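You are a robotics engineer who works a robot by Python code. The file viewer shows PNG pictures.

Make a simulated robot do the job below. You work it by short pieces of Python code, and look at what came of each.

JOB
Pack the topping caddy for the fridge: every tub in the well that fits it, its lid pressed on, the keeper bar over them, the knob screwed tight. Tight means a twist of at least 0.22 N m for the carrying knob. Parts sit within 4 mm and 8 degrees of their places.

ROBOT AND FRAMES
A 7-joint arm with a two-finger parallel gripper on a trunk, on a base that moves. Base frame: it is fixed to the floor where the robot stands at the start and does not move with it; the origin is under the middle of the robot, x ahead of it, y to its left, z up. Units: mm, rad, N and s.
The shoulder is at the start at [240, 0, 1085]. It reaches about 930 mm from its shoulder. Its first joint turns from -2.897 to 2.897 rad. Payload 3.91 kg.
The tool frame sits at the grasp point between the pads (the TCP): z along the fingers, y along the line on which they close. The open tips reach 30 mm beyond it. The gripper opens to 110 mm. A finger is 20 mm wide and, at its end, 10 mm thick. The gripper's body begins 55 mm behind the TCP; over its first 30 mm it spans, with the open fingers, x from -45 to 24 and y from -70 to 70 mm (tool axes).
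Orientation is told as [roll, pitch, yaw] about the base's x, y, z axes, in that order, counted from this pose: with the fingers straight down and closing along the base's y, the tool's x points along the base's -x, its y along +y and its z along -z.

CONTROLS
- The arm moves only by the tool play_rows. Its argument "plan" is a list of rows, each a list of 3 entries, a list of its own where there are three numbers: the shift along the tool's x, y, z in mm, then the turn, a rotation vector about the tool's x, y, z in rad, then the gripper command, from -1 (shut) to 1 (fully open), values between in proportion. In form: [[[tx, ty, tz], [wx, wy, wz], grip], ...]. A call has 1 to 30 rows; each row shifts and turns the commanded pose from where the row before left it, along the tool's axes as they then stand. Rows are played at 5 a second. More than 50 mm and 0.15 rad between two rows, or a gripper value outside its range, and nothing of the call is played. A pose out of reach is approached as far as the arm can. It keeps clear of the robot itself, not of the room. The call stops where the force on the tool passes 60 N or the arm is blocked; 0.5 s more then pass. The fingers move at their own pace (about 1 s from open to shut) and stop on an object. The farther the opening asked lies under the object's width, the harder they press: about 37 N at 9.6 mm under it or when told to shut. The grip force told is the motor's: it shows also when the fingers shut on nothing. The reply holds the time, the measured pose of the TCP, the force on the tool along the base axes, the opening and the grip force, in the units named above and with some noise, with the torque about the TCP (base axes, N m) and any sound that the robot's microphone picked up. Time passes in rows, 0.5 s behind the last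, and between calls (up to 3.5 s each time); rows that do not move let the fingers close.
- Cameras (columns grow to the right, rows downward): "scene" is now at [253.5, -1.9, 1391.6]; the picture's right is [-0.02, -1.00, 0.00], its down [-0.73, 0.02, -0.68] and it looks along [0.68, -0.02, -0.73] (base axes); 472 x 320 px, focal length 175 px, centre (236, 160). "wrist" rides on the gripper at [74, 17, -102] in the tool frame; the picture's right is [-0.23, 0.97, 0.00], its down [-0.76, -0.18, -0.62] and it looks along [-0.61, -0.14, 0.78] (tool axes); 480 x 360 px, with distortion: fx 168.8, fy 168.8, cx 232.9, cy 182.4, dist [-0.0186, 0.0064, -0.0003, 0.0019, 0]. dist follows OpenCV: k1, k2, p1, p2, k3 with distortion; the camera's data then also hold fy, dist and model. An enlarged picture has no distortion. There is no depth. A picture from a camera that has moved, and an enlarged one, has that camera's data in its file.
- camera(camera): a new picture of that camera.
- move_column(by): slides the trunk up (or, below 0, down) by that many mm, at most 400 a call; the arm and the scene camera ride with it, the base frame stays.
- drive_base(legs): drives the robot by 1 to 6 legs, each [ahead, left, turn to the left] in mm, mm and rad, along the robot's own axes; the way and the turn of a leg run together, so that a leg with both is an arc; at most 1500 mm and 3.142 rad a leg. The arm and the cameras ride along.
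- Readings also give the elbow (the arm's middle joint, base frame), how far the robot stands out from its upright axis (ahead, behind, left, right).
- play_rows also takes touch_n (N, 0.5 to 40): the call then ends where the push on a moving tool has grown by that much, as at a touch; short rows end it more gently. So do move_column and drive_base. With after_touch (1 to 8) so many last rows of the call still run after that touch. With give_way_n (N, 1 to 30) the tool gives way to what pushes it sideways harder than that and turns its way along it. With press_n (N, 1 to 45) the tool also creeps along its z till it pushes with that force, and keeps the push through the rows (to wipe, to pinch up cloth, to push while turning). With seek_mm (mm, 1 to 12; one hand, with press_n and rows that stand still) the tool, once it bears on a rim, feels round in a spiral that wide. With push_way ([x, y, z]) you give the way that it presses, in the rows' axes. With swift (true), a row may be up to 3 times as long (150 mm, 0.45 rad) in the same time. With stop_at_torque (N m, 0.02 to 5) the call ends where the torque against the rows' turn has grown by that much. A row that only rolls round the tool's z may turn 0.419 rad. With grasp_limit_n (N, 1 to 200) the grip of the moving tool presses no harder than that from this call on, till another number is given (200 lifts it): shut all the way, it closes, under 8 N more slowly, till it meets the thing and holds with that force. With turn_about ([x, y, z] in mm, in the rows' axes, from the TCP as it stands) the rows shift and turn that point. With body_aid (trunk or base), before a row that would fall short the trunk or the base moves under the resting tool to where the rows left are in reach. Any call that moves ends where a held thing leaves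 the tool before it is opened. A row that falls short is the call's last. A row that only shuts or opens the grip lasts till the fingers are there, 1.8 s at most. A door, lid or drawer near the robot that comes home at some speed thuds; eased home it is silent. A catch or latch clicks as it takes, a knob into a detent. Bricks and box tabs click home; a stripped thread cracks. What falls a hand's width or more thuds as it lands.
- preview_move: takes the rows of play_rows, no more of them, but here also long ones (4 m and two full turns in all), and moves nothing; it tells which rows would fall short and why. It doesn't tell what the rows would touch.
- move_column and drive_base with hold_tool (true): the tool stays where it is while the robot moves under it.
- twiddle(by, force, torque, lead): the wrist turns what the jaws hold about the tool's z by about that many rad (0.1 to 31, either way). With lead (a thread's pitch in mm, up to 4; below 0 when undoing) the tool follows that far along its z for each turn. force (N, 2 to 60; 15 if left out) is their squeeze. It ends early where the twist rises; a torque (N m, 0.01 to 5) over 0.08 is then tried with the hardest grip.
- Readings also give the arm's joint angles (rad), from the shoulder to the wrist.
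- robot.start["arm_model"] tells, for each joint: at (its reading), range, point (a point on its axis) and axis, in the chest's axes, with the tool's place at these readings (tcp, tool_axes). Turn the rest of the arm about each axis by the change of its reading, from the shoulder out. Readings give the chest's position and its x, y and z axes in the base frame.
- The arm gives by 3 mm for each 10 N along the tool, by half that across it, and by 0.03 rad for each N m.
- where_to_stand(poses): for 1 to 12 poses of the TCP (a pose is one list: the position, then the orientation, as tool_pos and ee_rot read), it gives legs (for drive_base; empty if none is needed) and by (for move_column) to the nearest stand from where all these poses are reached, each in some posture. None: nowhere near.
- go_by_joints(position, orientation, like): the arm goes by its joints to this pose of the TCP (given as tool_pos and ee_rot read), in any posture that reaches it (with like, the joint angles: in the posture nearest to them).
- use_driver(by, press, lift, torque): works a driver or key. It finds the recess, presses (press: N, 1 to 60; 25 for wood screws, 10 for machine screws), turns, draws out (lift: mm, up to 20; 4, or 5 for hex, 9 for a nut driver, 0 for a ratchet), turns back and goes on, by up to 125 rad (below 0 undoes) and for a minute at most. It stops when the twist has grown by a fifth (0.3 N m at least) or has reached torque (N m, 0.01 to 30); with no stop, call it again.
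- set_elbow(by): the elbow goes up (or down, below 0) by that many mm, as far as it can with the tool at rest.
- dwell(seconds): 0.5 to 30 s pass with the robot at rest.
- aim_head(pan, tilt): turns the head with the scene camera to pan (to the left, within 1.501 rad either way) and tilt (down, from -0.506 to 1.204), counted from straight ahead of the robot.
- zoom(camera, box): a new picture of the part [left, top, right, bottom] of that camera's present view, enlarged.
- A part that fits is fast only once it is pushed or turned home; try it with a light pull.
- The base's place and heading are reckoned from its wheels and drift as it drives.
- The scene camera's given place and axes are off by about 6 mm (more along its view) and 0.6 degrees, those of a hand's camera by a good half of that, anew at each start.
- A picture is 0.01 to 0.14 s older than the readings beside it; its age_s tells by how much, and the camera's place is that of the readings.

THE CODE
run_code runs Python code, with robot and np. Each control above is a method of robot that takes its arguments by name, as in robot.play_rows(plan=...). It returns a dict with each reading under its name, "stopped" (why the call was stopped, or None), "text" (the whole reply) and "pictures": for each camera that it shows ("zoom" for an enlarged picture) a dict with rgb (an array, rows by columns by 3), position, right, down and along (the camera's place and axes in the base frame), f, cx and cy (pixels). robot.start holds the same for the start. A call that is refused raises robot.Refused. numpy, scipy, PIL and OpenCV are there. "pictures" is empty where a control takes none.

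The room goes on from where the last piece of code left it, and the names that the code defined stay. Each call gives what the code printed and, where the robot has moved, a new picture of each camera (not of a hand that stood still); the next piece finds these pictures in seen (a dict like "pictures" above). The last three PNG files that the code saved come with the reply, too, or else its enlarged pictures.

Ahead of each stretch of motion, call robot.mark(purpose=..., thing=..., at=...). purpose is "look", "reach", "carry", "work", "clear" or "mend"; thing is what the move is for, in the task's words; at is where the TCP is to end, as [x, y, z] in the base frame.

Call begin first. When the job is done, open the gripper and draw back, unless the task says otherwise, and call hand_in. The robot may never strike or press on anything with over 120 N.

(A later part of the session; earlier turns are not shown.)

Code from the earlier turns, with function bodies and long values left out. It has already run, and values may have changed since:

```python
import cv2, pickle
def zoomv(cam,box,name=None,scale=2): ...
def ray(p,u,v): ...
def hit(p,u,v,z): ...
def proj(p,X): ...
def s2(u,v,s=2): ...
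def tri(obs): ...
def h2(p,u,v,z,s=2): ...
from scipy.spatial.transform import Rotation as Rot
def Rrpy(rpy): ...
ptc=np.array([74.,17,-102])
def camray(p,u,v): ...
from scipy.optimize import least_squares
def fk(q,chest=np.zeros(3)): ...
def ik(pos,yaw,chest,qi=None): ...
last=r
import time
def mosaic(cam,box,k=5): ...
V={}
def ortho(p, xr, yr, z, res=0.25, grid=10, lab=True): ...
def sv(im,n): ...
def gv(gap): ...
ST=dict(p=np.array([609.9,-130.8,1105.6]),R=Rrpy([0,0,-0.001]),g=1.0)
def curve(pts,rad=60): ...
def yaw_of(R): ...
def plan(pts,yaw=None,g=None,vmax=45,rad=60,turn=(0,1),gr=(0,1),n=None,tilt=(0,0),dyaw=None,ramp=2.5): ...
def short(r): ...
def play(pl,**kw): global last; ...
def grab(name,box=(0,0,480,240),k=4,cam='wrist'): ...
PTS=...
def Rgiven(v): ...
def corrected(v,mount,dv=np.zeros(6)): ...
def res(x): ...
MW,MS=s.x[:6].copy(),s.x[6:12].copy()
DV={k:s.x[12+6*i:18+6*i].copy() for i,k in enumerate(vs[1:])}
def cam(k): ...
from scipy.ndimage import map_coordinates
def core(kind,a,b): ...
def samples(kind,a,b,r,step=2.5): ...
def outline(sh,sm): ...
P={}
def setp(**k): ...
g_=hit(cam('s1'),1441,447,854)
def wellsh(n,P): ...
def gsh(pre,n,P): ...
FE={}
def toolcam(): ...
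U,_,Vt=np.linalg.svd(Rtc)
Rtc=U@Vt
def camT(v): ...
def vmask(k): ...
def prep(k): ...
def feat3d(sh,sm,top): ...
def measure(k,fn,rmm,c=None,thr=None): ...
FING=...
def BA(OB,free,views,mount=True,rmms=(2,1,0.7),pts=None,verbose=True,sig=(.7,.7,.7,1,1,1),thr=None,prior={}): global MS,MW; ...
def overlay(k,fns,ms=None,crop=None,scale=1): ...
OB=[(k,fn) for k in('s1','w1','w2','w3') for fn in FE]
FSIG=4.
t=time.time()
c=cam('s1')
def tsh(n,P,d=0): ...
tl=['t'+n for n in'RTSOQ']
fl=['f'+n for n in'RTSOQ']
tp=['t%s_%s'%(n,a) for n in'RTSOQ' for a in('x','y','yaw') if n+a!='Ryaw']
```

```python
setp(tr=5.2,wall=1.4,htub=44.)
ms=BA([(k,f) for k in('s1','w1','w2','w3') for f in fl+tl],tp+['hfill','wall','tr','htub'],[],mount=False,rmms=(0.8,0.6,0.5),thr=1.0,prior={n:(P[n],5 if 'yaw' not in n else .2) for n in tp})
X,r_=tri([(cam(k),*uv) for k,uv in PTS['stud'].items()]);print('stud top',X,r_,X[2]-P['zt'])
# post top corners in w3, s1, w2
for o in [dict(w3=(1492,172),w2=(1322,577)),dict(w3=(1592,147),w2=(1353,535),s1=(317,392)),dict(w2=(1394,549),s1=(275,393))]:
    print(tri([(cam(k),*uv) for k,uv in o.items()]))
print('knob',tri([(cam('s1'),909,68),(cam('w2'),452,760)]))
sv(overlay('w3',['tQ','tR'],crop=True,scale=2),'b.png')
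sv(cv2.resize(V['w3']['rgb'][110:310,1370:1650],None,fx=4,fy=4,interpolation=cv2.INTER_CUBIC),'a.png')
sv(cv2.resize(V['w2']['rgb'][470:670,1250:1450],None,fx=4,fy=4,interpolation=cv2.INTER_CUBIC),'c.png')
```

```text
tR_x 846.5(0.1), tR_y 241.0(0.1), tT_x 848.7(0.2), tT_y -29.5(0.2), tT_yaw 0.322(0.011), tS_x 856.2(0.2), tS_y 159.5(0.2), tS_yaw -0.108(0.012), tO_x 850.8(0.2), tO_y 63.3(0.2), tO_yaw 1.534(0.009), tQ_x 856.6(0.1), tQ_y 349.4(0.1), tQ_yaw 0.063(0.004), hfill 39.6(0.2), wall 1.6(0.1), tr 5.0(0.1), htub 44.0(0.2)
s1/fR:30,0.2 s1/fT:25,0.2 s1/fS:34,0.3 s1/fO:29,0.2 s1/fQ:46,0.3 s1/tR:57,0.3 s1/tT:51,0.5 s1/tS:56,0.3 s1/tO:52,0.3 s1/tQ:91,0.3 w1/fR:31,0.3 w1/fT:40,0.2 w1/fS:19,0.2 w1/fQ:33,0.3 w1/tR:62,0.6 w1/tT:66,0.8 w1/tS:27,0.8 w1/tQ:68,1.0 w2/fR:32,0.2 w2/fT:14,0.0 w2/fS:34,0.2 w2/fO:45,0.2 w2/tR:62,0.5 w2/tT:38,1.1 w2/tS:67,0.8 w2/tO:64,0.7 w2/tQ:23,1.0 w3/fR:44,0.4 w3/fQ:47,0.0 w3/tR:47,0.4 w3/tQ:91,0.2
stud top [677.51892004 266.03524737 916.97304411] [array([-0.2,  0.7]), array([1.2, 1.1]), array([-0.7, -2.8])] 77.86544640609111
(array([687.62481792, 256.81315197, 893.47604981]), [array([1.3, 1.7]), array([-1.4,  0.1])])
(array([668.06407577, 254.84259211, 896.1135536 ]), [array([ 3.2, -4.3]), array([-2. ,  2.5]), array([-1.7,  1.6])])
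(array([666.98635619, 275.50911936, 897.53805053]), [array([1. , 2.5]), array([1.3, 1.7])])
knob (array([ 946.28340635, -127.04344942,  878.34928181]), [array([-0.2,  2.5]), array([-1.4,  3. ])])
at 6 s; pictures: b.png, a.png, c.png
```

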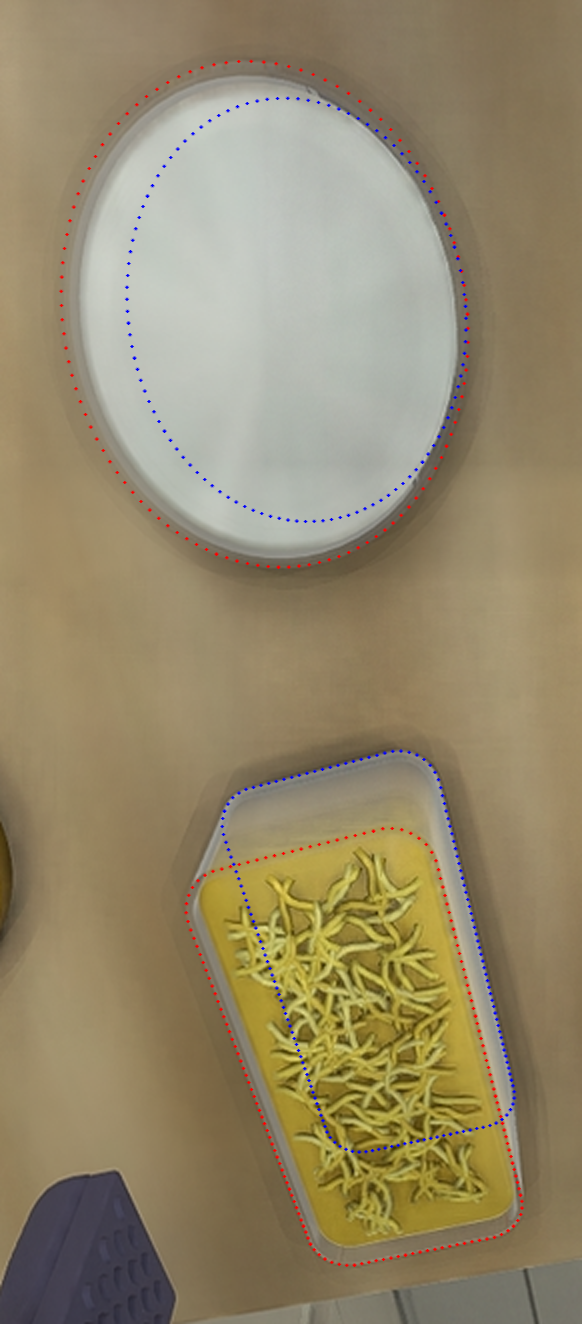

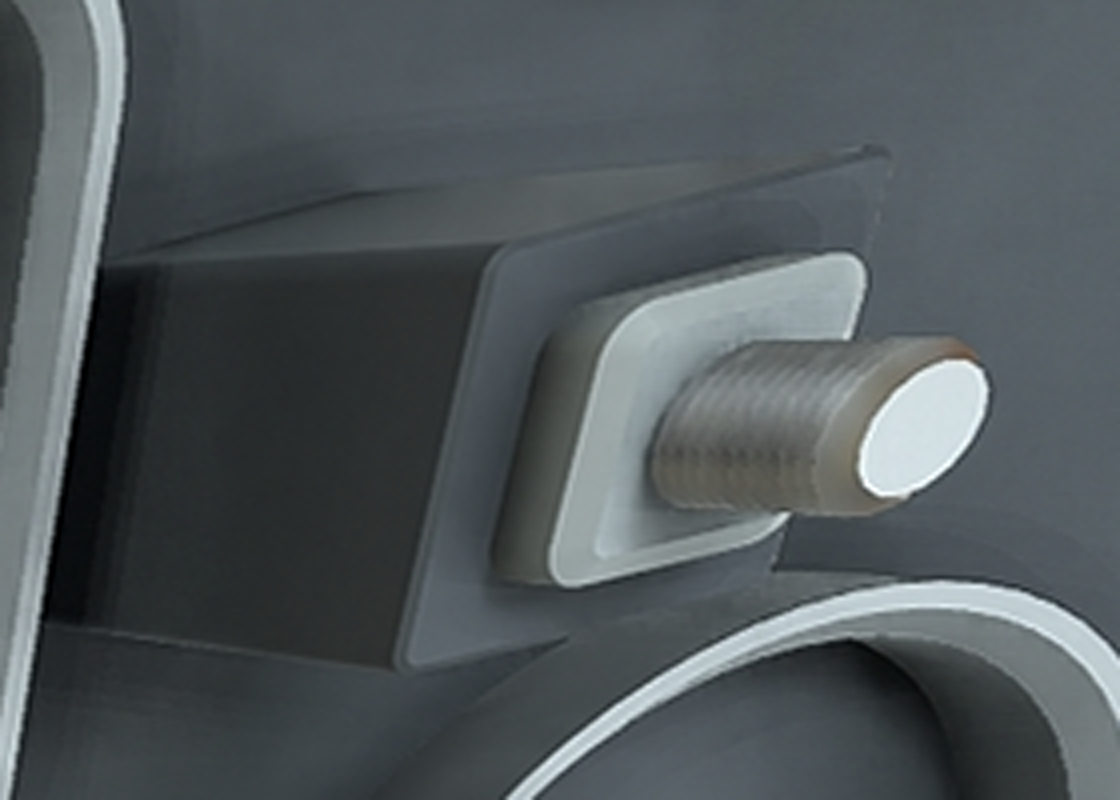

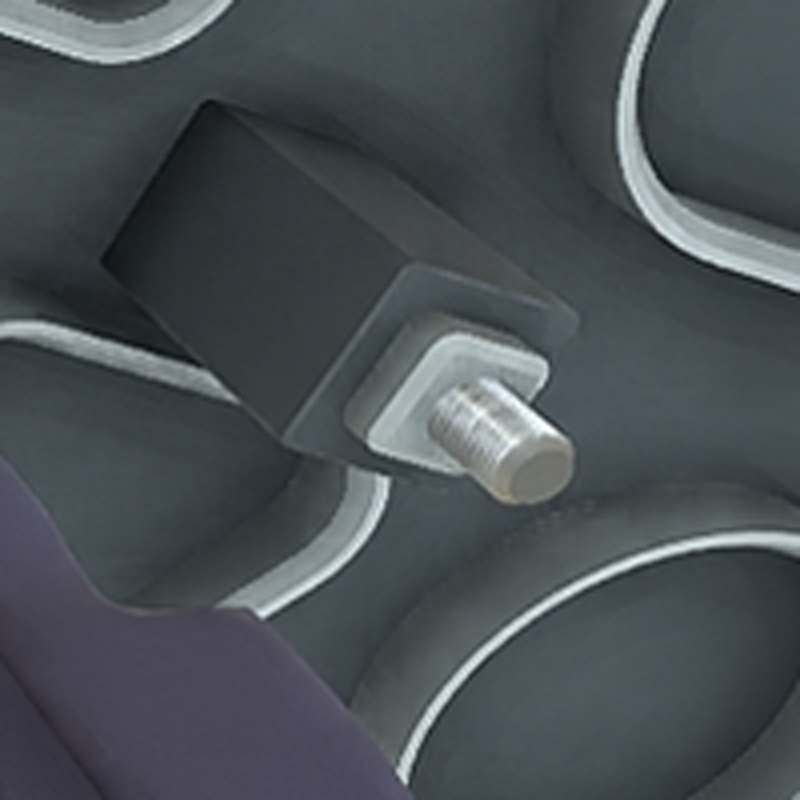

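```python
def cat(*pls):
    return sum([p[0] for p in pls],[]),pls[-1][1],pls[-1][2],pls[-1][3]
def chain(*specs):
    s0=dict(ST);out=[]
    for sp in specs:
        if 'grip' in sp: pl=([[[0,0,0],[0,0,0],sp['grip']]]*sp.get('n',1),ST['p'],ST['R'],sp['grip'])
        else: pl=plan(**sp)
        out.append(pl);ST.update(p=pl[1],R=pl[2],g=pl[3])
    ST.update(s0);return cat(*out)
x,y,yw=P['tQ_x'],P['tQ_y'],P['tQ_yaw']+np.pi/2
zg=P['zt']+52
robot.mark(purpose='reach',thing='rectangular tub',at=[x,y,zg])
pl=chain(dict(pts=[[x,y,950],[x,y,zg]],yaw=yw,g=gv(66),vmax=30,rad=30,turn=(0,.6),gr=(0,.5)),dict(grip=-1))
print(robot.preview_move(plan=pl[0])['text'])
play(pl,grasp_limit_n=15)
sv(grab('w4')['rgb'],'a.png')
print(V['w4']['position'])
```

```text
every row is in reach
t 12.6 pos [851.6, 354.0, 913.6] rot [0.036, -0.008, 1.636] F [-11.6, -2.1, 44.4] M [-0.27, 1.3, -0.03] gap 42.7 gf 13.6 stop None
   joint angles: [0.262, 1.674, -1.604, 1.452, 1.716, -1.56, -0.449]
   joints allow a turn about the tool's z of: [3.491, -2.443]
   cmd [856.6 349.4 891.1] 1.634 rows 8
[ 843.1  277.5 1015.4]
at 20 s; pictures: scene, wrist, a.png
```

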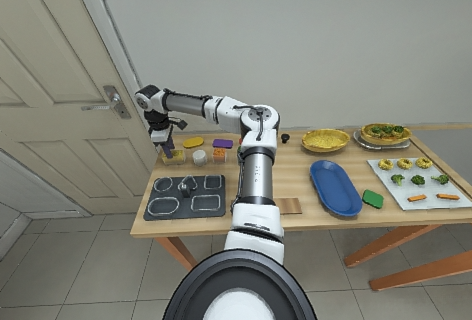

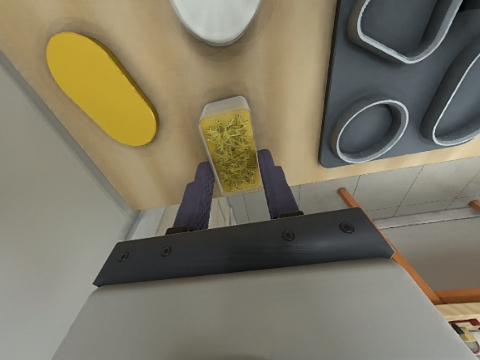

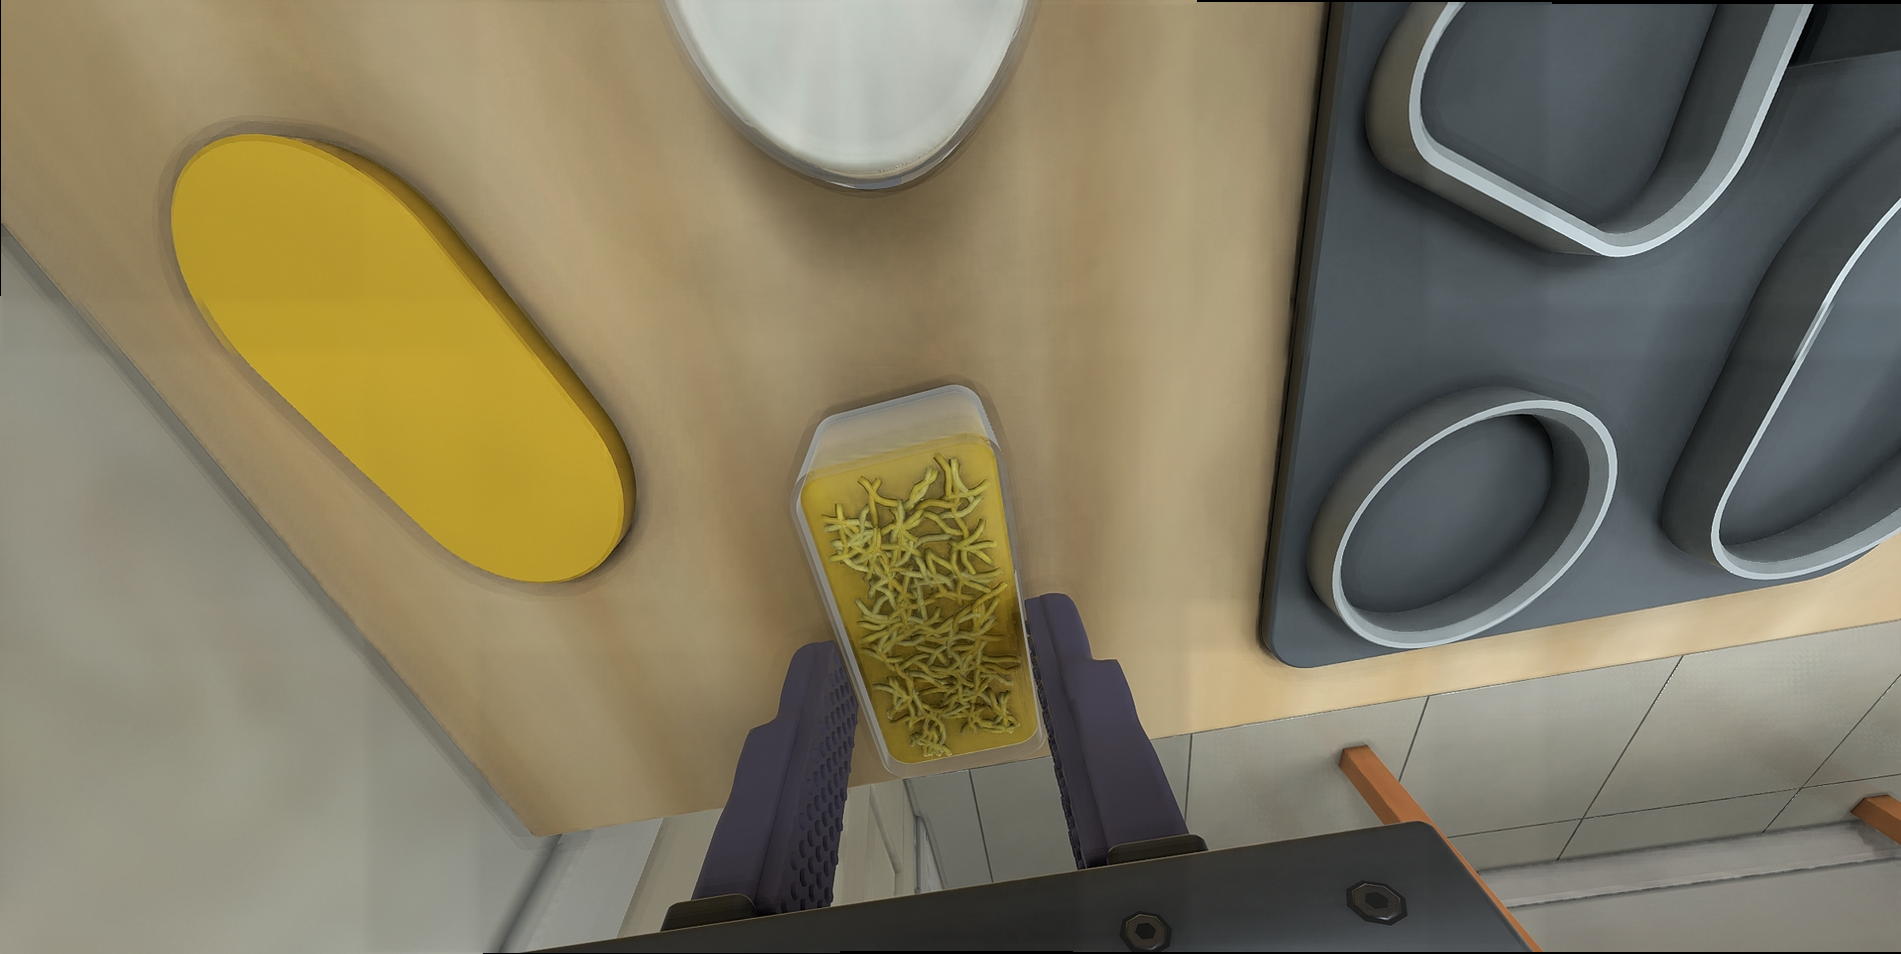

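```python
print(last['text'])
for row in pl[0]: print(row)
print(V['w4']['position'],seen['wrist']['position'],last['pictures']['wrist']['position'])
V['s4']=mosaic('scene',[135,125,214,178],6)
sv(cv2.resize(V['s4']['rgb'],None,fx=2.5,fy=2.5,interpolation=cv2.INTER_CUBIC),'a.png')
sv(overlay('w4',['tQ','tR','lO','wR','wT','wO','pl']),'b.png')
sv(cv2.resize(last['pictures']['wrist']['rgb'][60:240,140:340],None,fx=4,fy=4,interpolation=cv2.INTER_CUBIC),'c.png')
```

```text
time: 12.6
tool_pos: [851.6, 354.0, 913.6]
ee_rot: [0.036, -0.008, 1.636]
ft_force: [-11.6, -2.1, 44.4]
ft_torque: [-0.27, 1.3, -0.03]
finger_gap: 42.7
grip_force: 13.6
joint angles: [0.262, 1.674, -1.604, 1.452, 1.716, -1.56, -0.449]
elbow: [696.2, 30.1, 1117.7]
joints allow a turn about the tool's z of: [3.491, -2.443]
trunk travel left (down, up): [-600.0, 82.0]
robot x, y, heading: [96.3, 90.0, -0.005]
stands out: [813.0, 340.0, 340.0, 340.0]
chest position: [235.5, 89.2, 1083.2]
chest axes: [[1.0, 0.0003, 0.0043], [-0.0003, 1.0, 0.0014], [-0.0043, -0.0014, 1.0]]
head pan, tilt: [-0.023, 0.824]
[[-3.431, -2.847, 5.676], [0.0, 0.0, -0.00295], np.float64(0.3299)]
[[-7.986, -6.667, 13.243], [0.0, 0.0, -0.0037], np.float64(0.2779)]
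[[-10.653, -8.96, 19.58], [0.0, 0.0, -0.00377], np.float64(0.226)]
[[-6.463, -5.478, 22.424], [0.0, 0.0, -0.00315], np.float64(0.2)]
[[-1.54, -1.313, 23.913], [0.0, 0.0, -0.0005], np.float64(0.2)]
[[0.0, 0.0, 16.84], [0.0, 0.0, 0.0], np.float64(0.2)]
[[0.0, 0.0, 7.217], [0.0, 0.0, 0.0], np.float64(0.2)]
[[0, 0, 0], [0, 0, 0], -1]
Traceback (most recent call last):
  File "code21", line 4, in <module>
    print(V['w4']['position'],seen['wrist']['position'],last['pictures']['wrist']['position'])
                                                        ~~~~~~~~~~~~~~~~^^^^^^^^^
KeyError: 'wrist'
at 20 s; pictures: none, as the robot has not moved
```

```python
print(V['w4']['position'],seen['wrist']['position'],seen['scene']['position'],seen['scene']['along'])
V['s4']=mosaic('scene',[135,125,214,178],6)
sv(cv2.resize(V['s4']['rgb'],None,fx=2.5,fy=2.5,interpolation=cv2.INTER_CUBIC),'a.png')
sv(overlay('w4',['tQ','tR','lO','wR','wT','wO','pl']),'b.png')
Z=zoomv('wrist',[190,120,290,195],'c.png')
```

```text
[ 843.1  277.5 1015.4] [ 844.3  277.  1015.7] [ 349.    87.2 1390.2] [ 0.6816 -0.0141 -0.7316]
at 25 s; pictures: a.png, b.png, c.png
```

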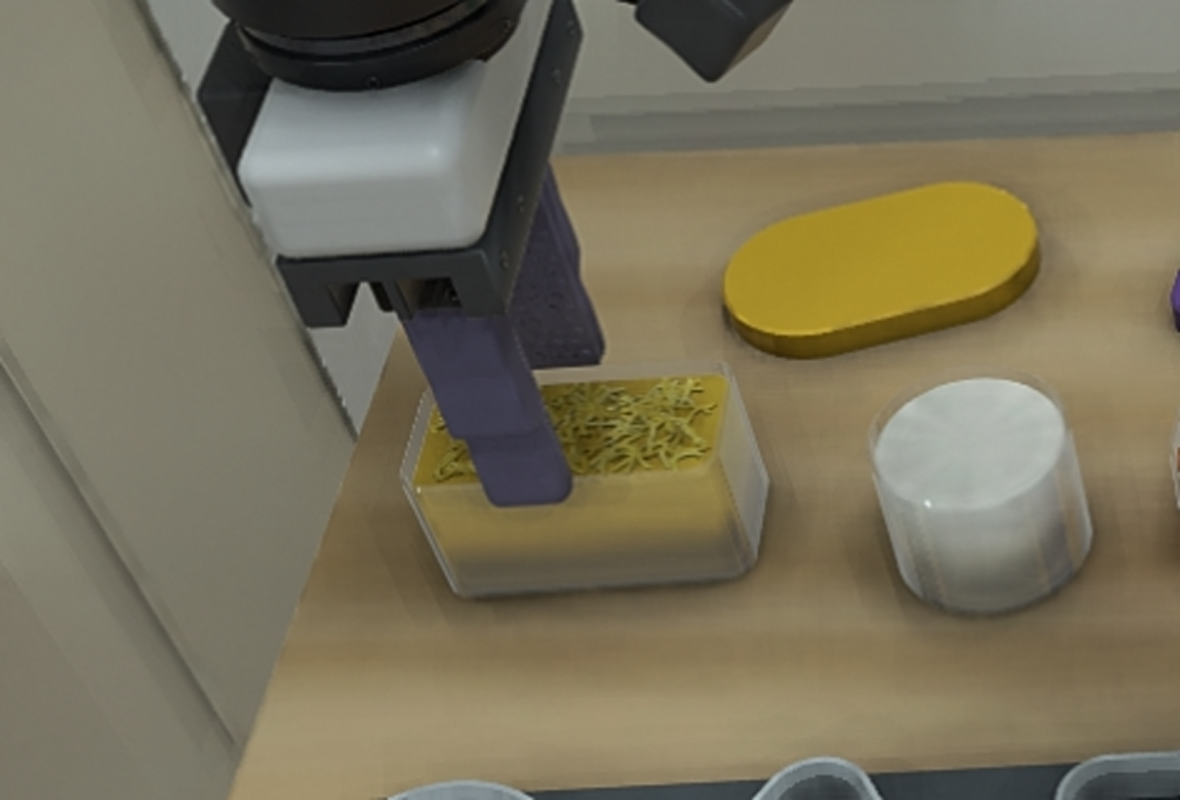

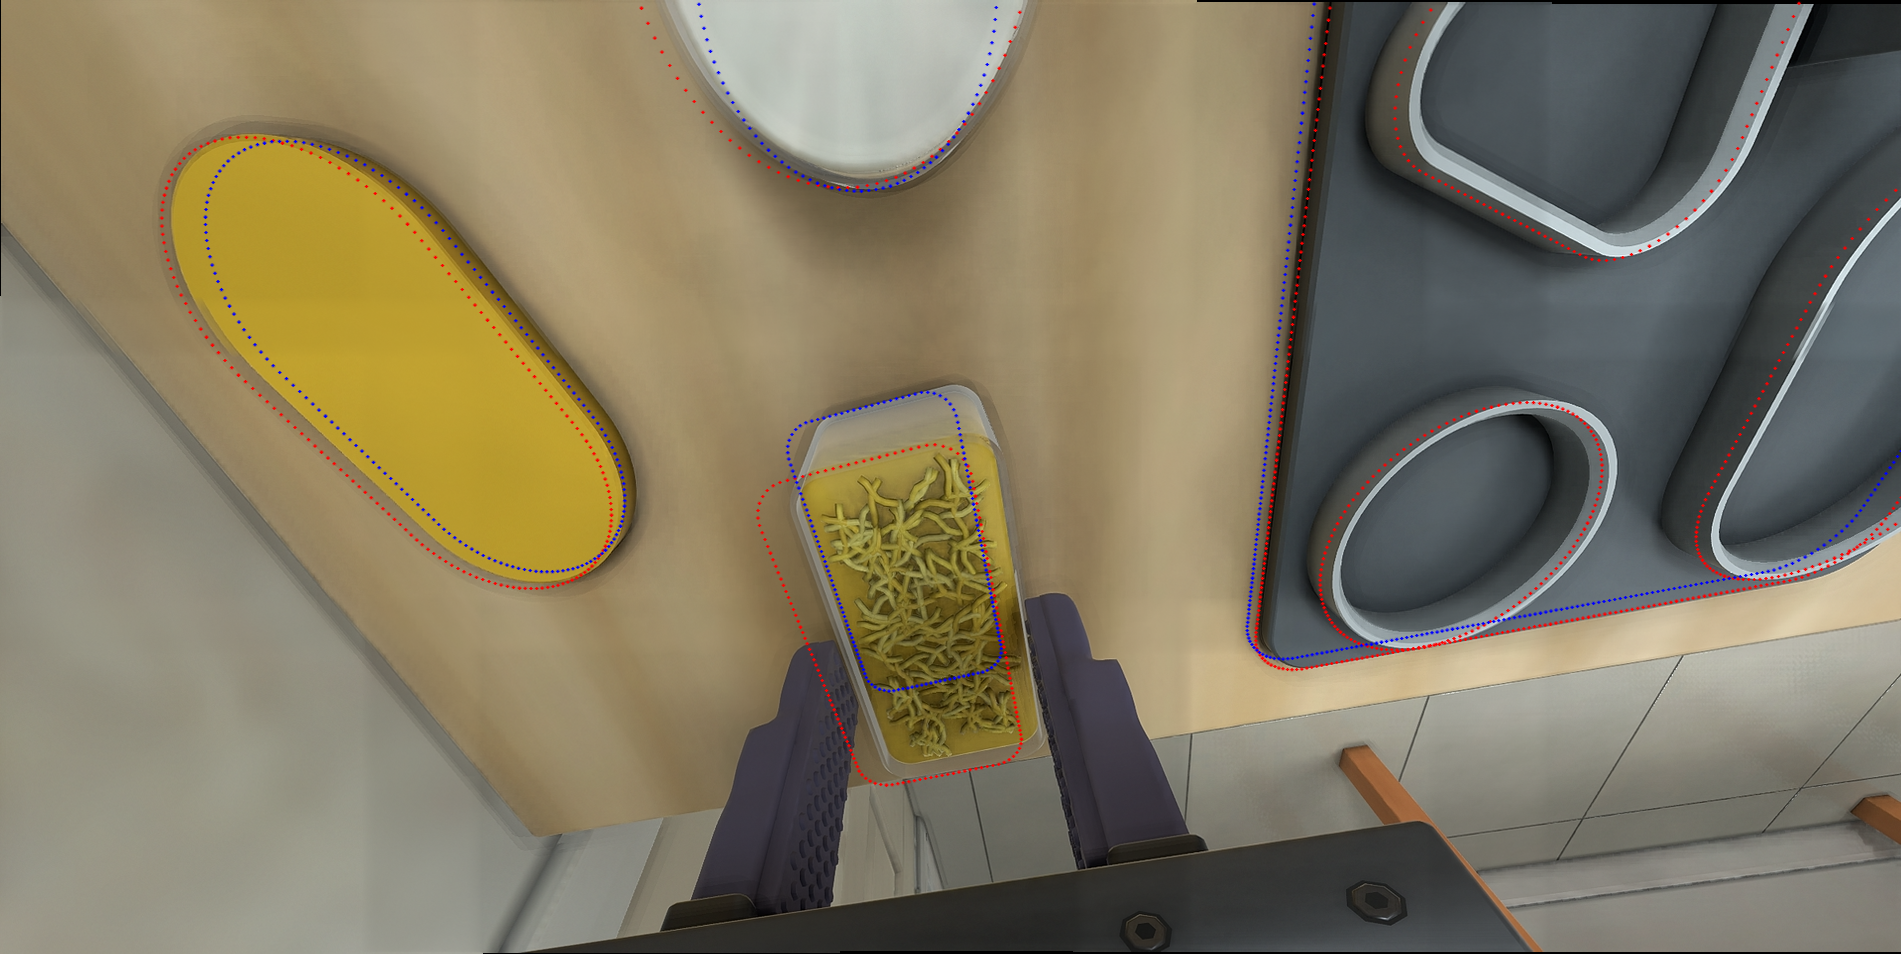

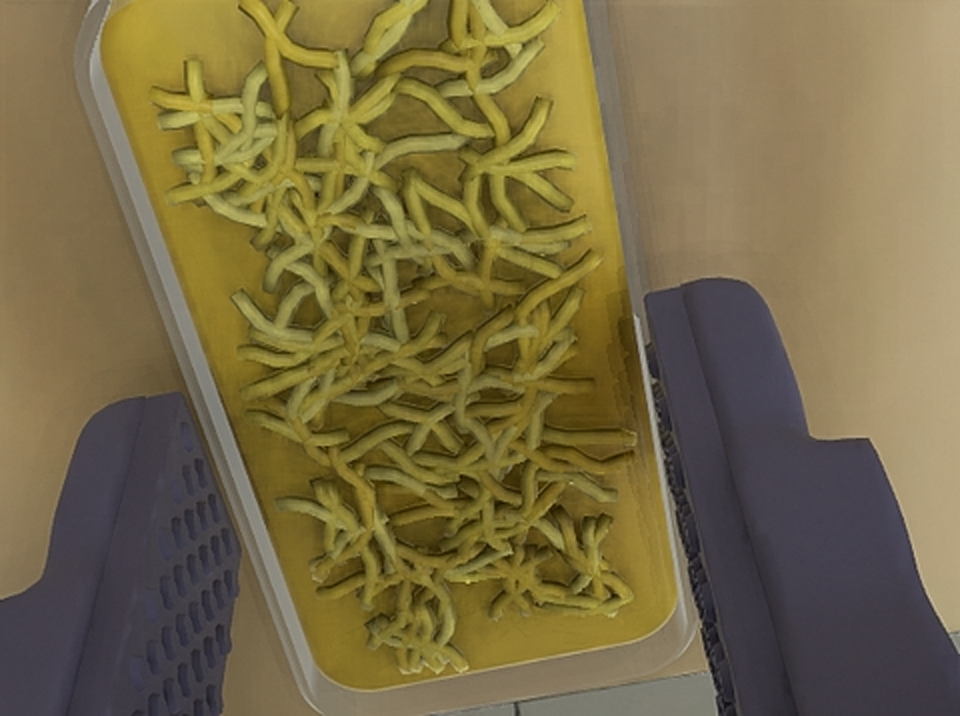

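```python
robot.mark(purpose='mend',thing='rectangular tub',at=[856,349,913])
pl=plan([[ST['p'][0],ST['p'][1],912]],n=3)
r=play(pl)
sv(grab('w5')['rgb'],'a.png')
print(V['w5']['position'],r['chest position'],r['chest axes'],r['robot x, y, heading'])
```

```text
t 27.0 pos [856.7, 350.5, 914.8] rot [0.001, -0.003, 1.636] F [0.1, 1.2, 5.9] M [-0.01, 0.1, -0.01] gap 23.4 gf 0.1 stop None
   joint angles: [0.276, 1.682, -1.597, 1.478, 1.684, -1.552, -0.435]
   joints allow a turn about the tool's z of: [3.491, -2.443]
   cmd [856.6 349.4 912. ] 1.634 rows 3
[ 844.6  276.1 1017. ] [239.4, 88.7, 1082.5] [[1.0, 0.0003, 0.0005], [-0.0003, 1.0, 0.0001], [-0.0005, -0.0001, 1.0]] [96.4, 90.0, -0.005]
at 28 s; pictures: scene, wrist, a.png
```

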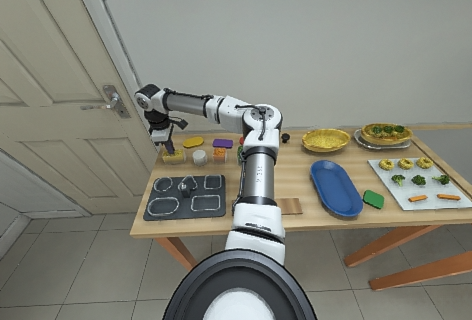

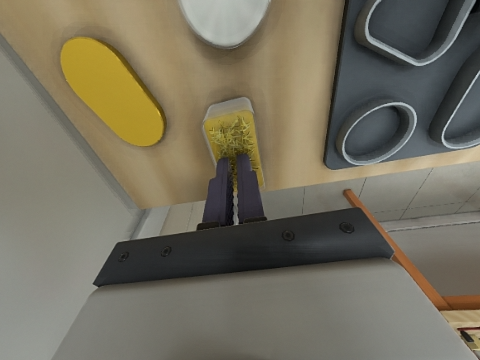

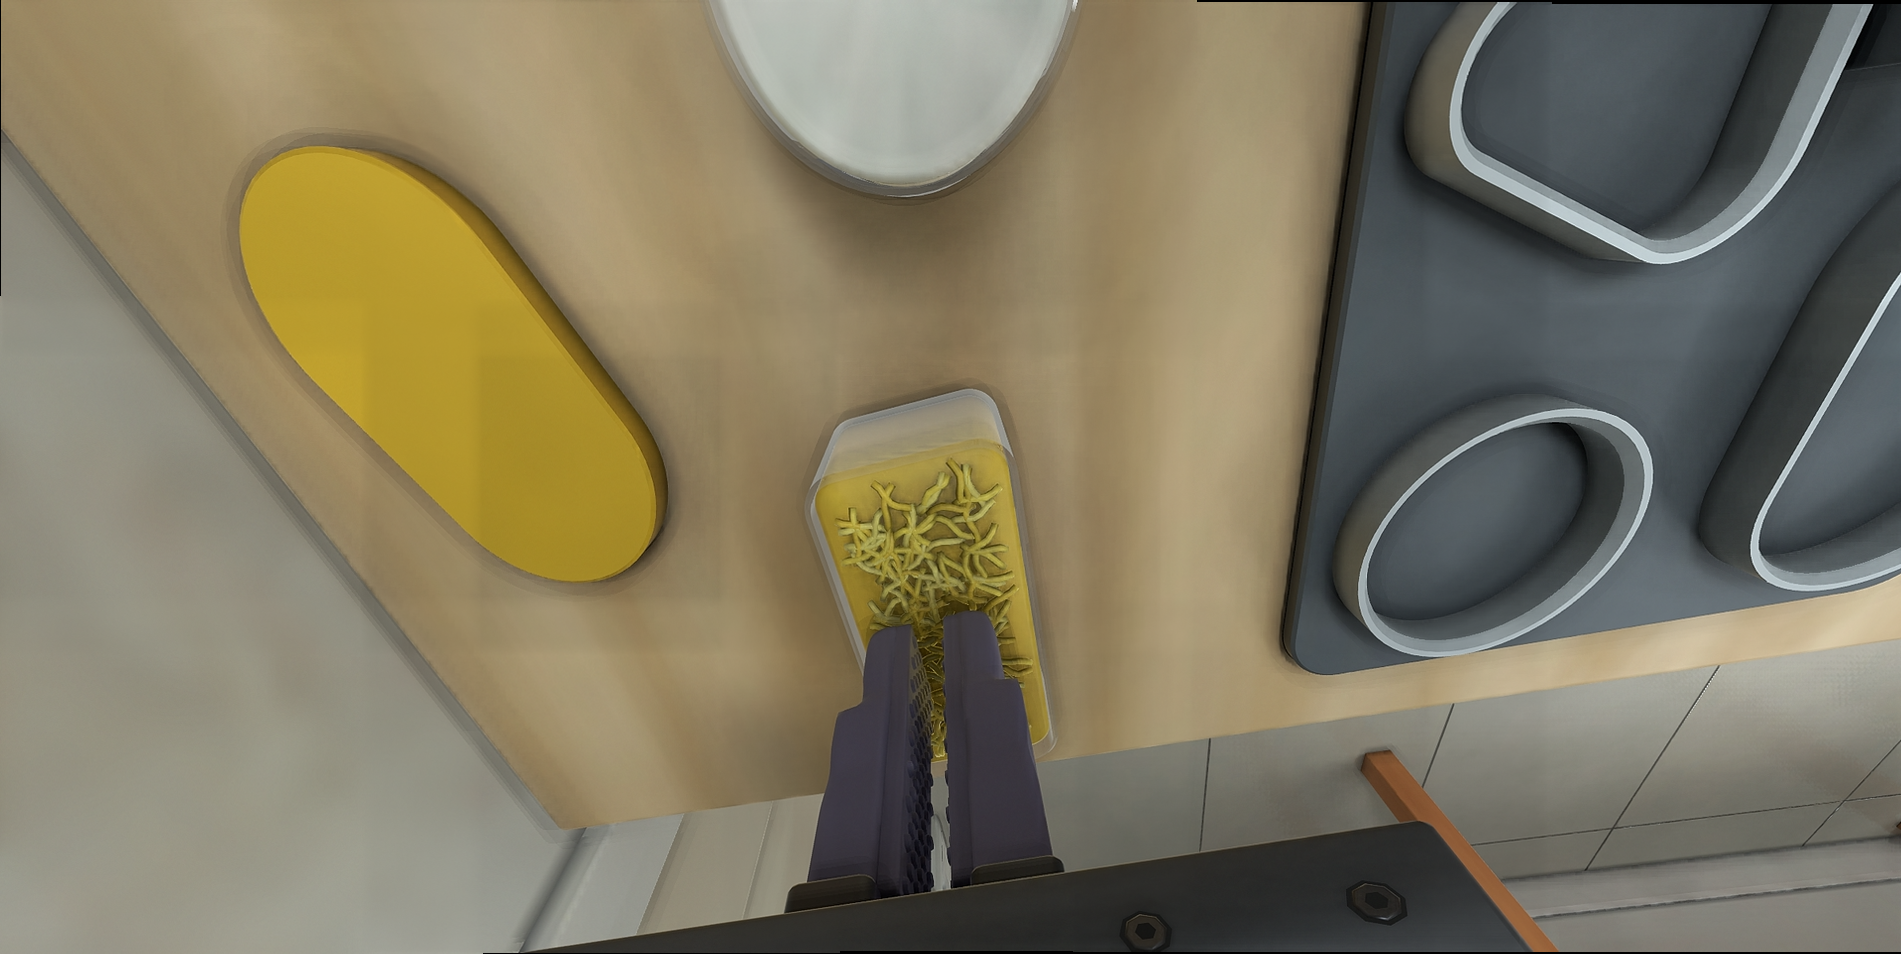

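```python
robot.mark(purpose='mend',thing='rectangular tub',at=[853,350,922])
pl=chain(dict(pts=[[853,350,922]],n=2),dict(grip=gv(72)))
r=play(pl)
sv(grab('w6')['rgb'],'a.png')
print(V['w6']['position'],r['chest position'],r['chest axes'],r['robot x, y, heading'])
```

```text
t 29.3 pos [853.1, 351.7, 921.3] rot [-0.002, 0.001, 1.636] F [0.5, -0.1, -0.3] M [-0.01, -0.02, 0.0] gap 72.0 gf 0.0 stop None
   joint angles: [0.276, 1.695, -1.599, 1.491, 1.695, -1.553, -0.426]
   joints allow a turn about the tool's z of: [3.491, -2.443]
   cmd [853. 350. 922.] 1.634 rows 3
[ 841.   274.9 1023. ] [239.7, 90.1, 1084.2] [[1.0, 0.0003, 0.0], [-0.0003, 1.0, 0.0], [0.0, 0.0, 1.0]] [96.4, 90.0, -0.005]
at 29 s; pictures: scene, wrist, a.png
```

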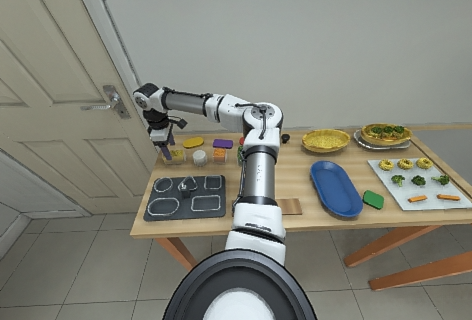

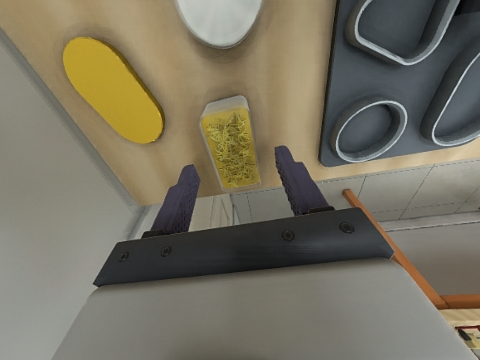

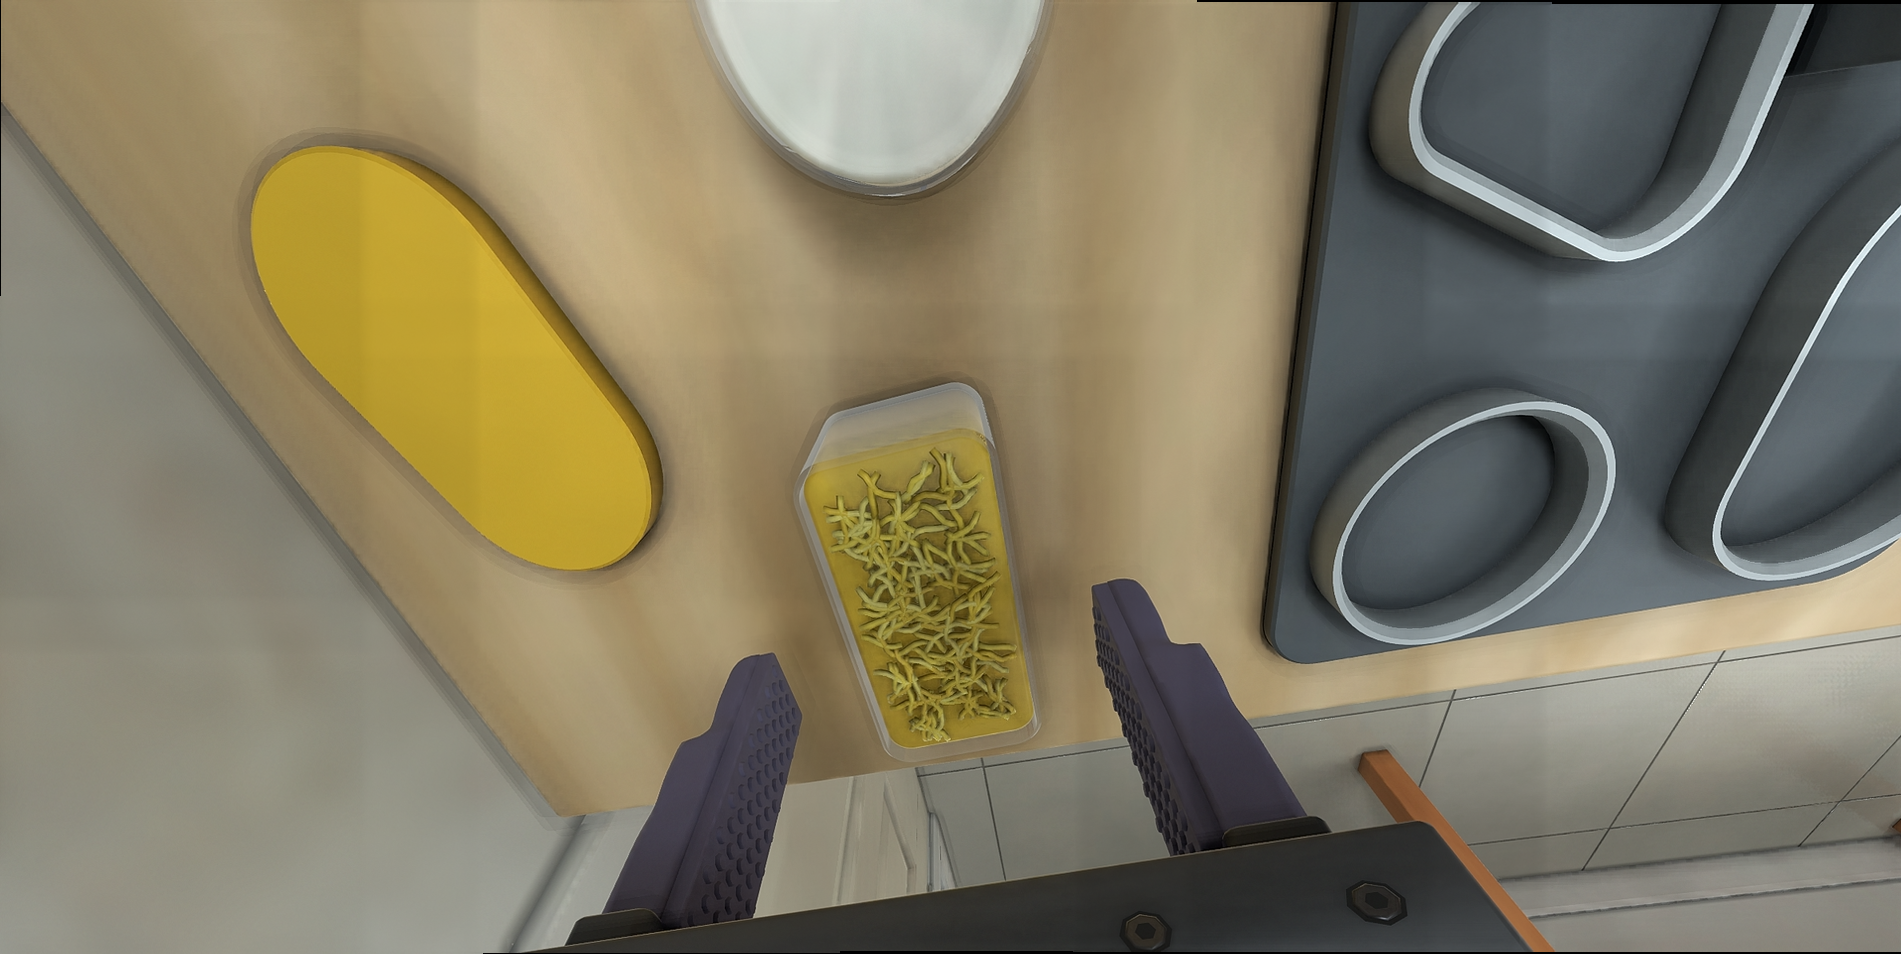

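```python
stat=['wR','wT','wS','wO','wQ','pl','lO','lQ','lR','lT','lS','bar']
for k in('w5','w6'): BA([(k,f) for f in stat],[],[k],mount=False,rmms=(3,2,1,.5),sig=(2,2,2,4,4,4))
FING+=[('w6',(10,1),(1092,586)),('w6',(-10,1),(1098,664)),('w6',(10,-1),(774,653)),('w6',(-10,-1),(802,715))]
OBS=[(k,f) for k in('s1','w1','w2','w3','w5','w6') for f in stat]
SP=[n for n in P if n[0] in 'wlpbc' and n!='wall']+['zt','hbar','hrim','hlid','hpl']
FSIG=2.5
BA(OBS,SP,['w1','w2','w3','w5','w6'],rmms=(0.7,))
OBT=[(k,f) for k in('s1','w1','w2','w3') for f in fl+tl]
BA(OBT,tp+['hfill','wall','tr','htub'],[],mount=False,rmms=(1.5,0.6),thr=1.0)
old=(P['tQ_x'],P['tQ_y']);P['tQ_x']-=3.5
BA([('w6','fQ'),('w6','tQ'),('w5','fQ')],['tQ_x','tQ_y','tQ_yaw'],[],mount=False,rmms=(2,1,0.5),thr=1.0)
def toolpose(k):
    c=cam(k);p,R=toolcam();Rw=np.c_[c['right'],c['down'],c['along']]@R.T;return c['position']-Rw@p,Rw
def report(k):
    p,R=toolpose(k);cp,cR=V[k].get('cmd',(p,R))
    print(k,'vision-cmd',(p-cp).round(1),(Rot.from_matrix(R@cR.T).as_rotvec()*1e3).round(1),'read-cmd',(np.array(V[k]['r']['tool_pos'])-cp).round(1),(Rot.from_matrix(Rrpy(V[k]['r']['ee_rot'])@cR.T).as_rotvec()*1e3).round(1))
for k in('w2','w3','w5','w6'): report(k)
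sv(overlay('w6',['tQ','fQ'],crop=True,scale=2),'a.png')
```

```text
w5 [ 1.85 -0.14 -0.02 -1.33 -2.11 -2.12]
w5/wR:80,0.2 w5/wT:41,0.4 w5/wO:40,0.1 w5/pl:93,0.3 w5/lO:90,0.1

w6 [ 1.92  2.    0.71 -0.93 -0.61  0.53]
w6/wR:80,0.2 w6/wT:42,0.6 w6/wO:48,0.0 w6/pl:102,0.3 w6/lO:91,0.0
cyaw 0.039(0.003), wR_x 718.4(0.6), wR_y 357.4(0.8), wR_r 31.7(0.1), wT_x 718.0(0.6), wT_y 267.5(0.7), wT_a 22.9(0.2), wT_r 14.3(0.1), wS_x 724.5(0.7), wS_y 177.9(0.6), wS_a 17.3(0.5), wS_r 13.0(0.5), wO_x 631.5(0.5), wO_y 333.9(0.6), wO_b 19.9(0.1), wO_r 29.7(0.1), wQ_x 640.0(0.5), wQ_y 194.5(0.5), wQ_a 13.9(0.3), wQ_b 33.8(0.3), wQ_r 12.9(0.3), pl_x 677.2(0.5), pl_y 266.0(0.6), pl_a 67.9(0.4), pl_b 117.7(0.5), pl_r 16.0(0.4), bar_x 629.1(0.9), bar_y -5.1(0.7), bar_yaw 0.010(0.003), bar_a 28.2(0.1), bar_b 115.1(0.4), lO_x 955.9(1.0), lO_y 287.2(1.2), lO_yaw 0.330(0.004), lO_b 20.0(0.1), lO_r 27.6(0.2), lQ_x 944.5(1.1), lQ_y 150.9(1.1), lQ_yaw -0.151(0.007), lQ_a 15.1(0.6), lQ_b 34.4(0.6), lQ_r 9.5(0.7), lR_x 959.1(1.3), lR_y 45.6(1.1), lR_r 29.5(0.2), lT_x 731.1(0.9), lT_y 45.6(0.7), lT_yaw -0.040(0.008), lT_a 22.8(0.5), lT_r 12.2(0.3), lS_x 648.7(1.8), lS_y -372.6(1.5), lS_yaw -0.632(0.010), lS_a 17.3(0.7), lS_r 10.8(0.8), zt 838.5(1.6), hbar 6.7(0.4), hrim 21.7(0.2), hlid 10.1(0.3), hpl 6.6(0.3)
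w1 [ 0.55 -0.03  0.22 -0.13 -0.41  0.47]
w2 [-0.69  0.24  0.33  0.36  0.3   0.19]
w3 [-0.98 -0.69 -0.81 -0.13  0.97 -0.18]
w5 [ 0.62 -0.8  -0.19 -0.54 -1.09 -1.42]
w6 [ 0.55  1.25  0.53  0.33 -0.16  0.86]
MW [-0.88 -6.83 -2.78  2.85 -2.44  0.8 ] [0.63 0.6  1.43 0.91 1.71 2.13] tool [ 81.09  17.75 -99.92] MS [ -1.59   4.44   4.12  -9.88 -18.31   4.23]
fing [-0.7  0.5 -1.2  0.8 -0.5 -0.4  0.8  0.2 -0.6  1.  -0.8  0.5 -0.3 -0.
  0.8  0.  -0.1  0.9 -0.6  0.6 -0.4 -0.1  1.  -0. ]
s1/wR:80,0.3 s1/wT:72,0.3 s1/wS:84,0.2 s1/wO:106,0.3 s1/wQ:108,0.2 s1/pl:272,0.2 s1/lO:90,0.1 s1/lQ:99,0.3 s1/lR:64,0.1 s1/lT:73,0.1 s1/lS:76,0.0 s1/bar:197,0.3 w1/wR:12,0.2 w1/wT:66,0.2 w1/wS:84,0.1 w1/wQ:108,0.0 w1/pl:202,0.2 w1/lO:81,0.3 w1/lR:12,0.2 w1/lT:40,0.2 w1/lS:78,0.0 w1/bar:188,0.2 w2/wR:41,0.1 w2/wT:15,0.1 w2/wS:77,0.1 w2/wO:106,0.0 w2/wQ:108,0.1 w2/pl:166,0.1 w2/lQ:73,0.2 w2/lR:52,0.2 w2/lT:70,0.2 w2/bar:131,0.2 w3/wR:70,0.1 w3/wT:76,0.2 w3/wO:106,0.1 w3/wQ:24,0.1 w3/pl:172,0.2 w3/lO:89,0.1 w3/lQ:33,0.2 w5/wR:80,0.1 w5/wT:41,0.1 w5/wO:40,0.1 w5/pl:97,0.3 w5/lO:90,0.2 w6/wR:80,0.1 w6/wT:42,0.1 w6/wO:48,0.1 w6/pl:102,0.2 w6/lO:91,0.1
tR_x 845.9(0.1), tR_y 240.6(0.1), tT_x 848.3(0.2), tT_y -30.0(0.2), tT_yaw 0.324(0.011), tS_x 855.6(0.2), tS_y 158.9(0.2), tS_yaw -0.109(0.012), tO_x 850.3(0.2), tO_y 62.8(0.2), tO_yaw 1.532(0.010), tQ_x 855.8(0.1), tQ_y 348.5(0.1), tQ_yaw 0.064(0.004), hfill 39.7(0.2), wall 1.5(0.1), tr 5.1(0.1), htub 44.2(0.2)
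s1/fR:30,0.4 s1/fT:24,0.2 s1/fS:34,0.2 s1/fO:29,0.2 s1/fQ:46,0.2 s1/tR:53,0.6 s1/tT:51,0.6 s1/tS:57,0.3 s1/tO:47,0.6 s1/tQ:90,0.3 w1/fR:31,0.3 w1/fT:39,0.2 w1/fS:18,0.1 w1/fQ:33,0.4 w1/tR:57,0.7 w1/tT:66,0.5 w1/tS:26,0.7 w1/tQ:68,1.2 w2/fR:32,0.1 w2/fT:14,0.1 w2/fS:34,0.3 w2/fO:45,0.2 w2/tR:59,0.4 w2/tT:39,0.8 w2/tS:68,0.7 w2/tO:51,0.7 w2/tQ:24,0.9 w3/fR:38,1.3 w3/fQ:47,0.1 w3/tR:42,0.6 w3/tQ:92,0.4
tQ_x 851.7(0.1), tQ_y 347.5(0.1), tQ_yaw 0.066(0.004)
w6/fQ:22,0.5 w6/tQ:55,0.2 w5/fQ:6,0.8
w2 vision-cmd [ 1.8  1.  -0.2] [-1.8 -2.7  3. ] read-cmd [-0.1  1.4 -1.1] [-0.9 -0.5  3. ]
w3 vision-cmd [ 0.8  1.2 -0.2] [-3.8 -4.8  2.5] read-cmd [0.7 1.7 0.1] [-1.8 -4.1  2. ]
w5 vision-cmd [0.9 0.9 2.9] [ 1.1 -0.5  1.6] read-cmd [0.1 1.1 2.8] [2.9 1.2 1.9]
w6 vision-cmd [ 0.9  1.1 -0.5] [-0.3 -2.6  2.1] read-cmd [ 0.1  1.7 -0.7] [-0.9 -2.1  1.9]
at 29 s; pictures: a.png
```

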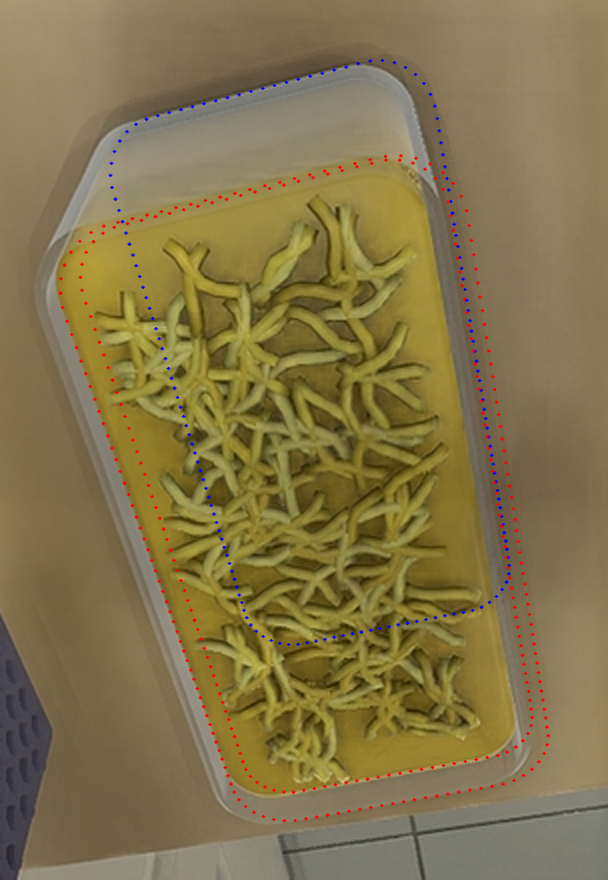

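```python
def gridfit(obs,keys,rng,steps,zoomit=2):
    """maximise the edge strength along the outlines over a grid of the given parameters"""
    import itertools
    for k,_ in obs:
        prep(k);v=V[k]
        if 'gx' not in v:
            L=cv2.GaussianBlur(v['lab'],(0,0),0.8);v['gx']=cv2.Sobel(L,-1,1,0)/8;v['gy']=cv2.Sobel(L,-1,0,1)/8
    pre=[]
    for k,fn in obs:
        m=measure(k,fn,1.0,thr=1e-6)
        if m: pre.append((m,cam(k),FE[fn][1].split('_')[0]))
    def score(Q):
        s=0
        for m,c,mode in pre:
            v=V[m['k']];u=proj(c,feat3d(FE[m['fn']][0](Q),m['sm'],m['top'])[0])-.5
            i=np.clip(np.round(u[:,1]).astype(int),0,v['gx'].shape[0]-1);j=np.clip(np.round(u[:,0]).astype(int),0,v['gx'].shape[1]-1)
            g=v['gx'][i,j]*m['ni'][:,:1]+v['gy'][i,j]*m['ni'][:,1:]
            e={'rim':-g[:,0],'dark':g[:,0],'col':np.linalg.norm(g*[.3,1,1],axis=1),'any':np.linalg.norm(g,axis=1)}[mode]
            s+=np.sqrt(np.clip(e,0,None)).sum()
        return s
    for it in range(zoomit):
        gs=[P[n]+np.arange(-r,r+1e-9,st) for n,r,st in zip(keys,rng,steps)];best=(-1,None);Q=dict(P)
        for vals in itertools.product(*gs):
            Q.update(zip(keys,vals));s=score(Q)
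            if s>best[0]: best=(s,vals)
        P.update(zip(keys,best[1]));rng=steps;steps=[s/3 for s in steps]
    print({n:round(float(P[n]),3) for n in keys})
gridfit([('w6','fQ'),('w6','tQ')],['tQ_x','tQ_y','tQ_yaw'],[4,4,0.04],[.4,.4,.01])
sv(overlay('w6',['tQ','fQ'],crop=True,scale=2),'a.png')
ST['p']=ST['p']+[0.9,1.1,-0.3];ST['R']=Rot.from_rotvec([0,0,0.002]).as_matrix()@ST['R']
print(ST['p'])
```

```text
{'tQ_x': 854.503, 'tQ_y': 347.612, 'tQ_yaw': 0.066}
[853.9 351.1 921.7]
at 29 s; pictures: a.png
```

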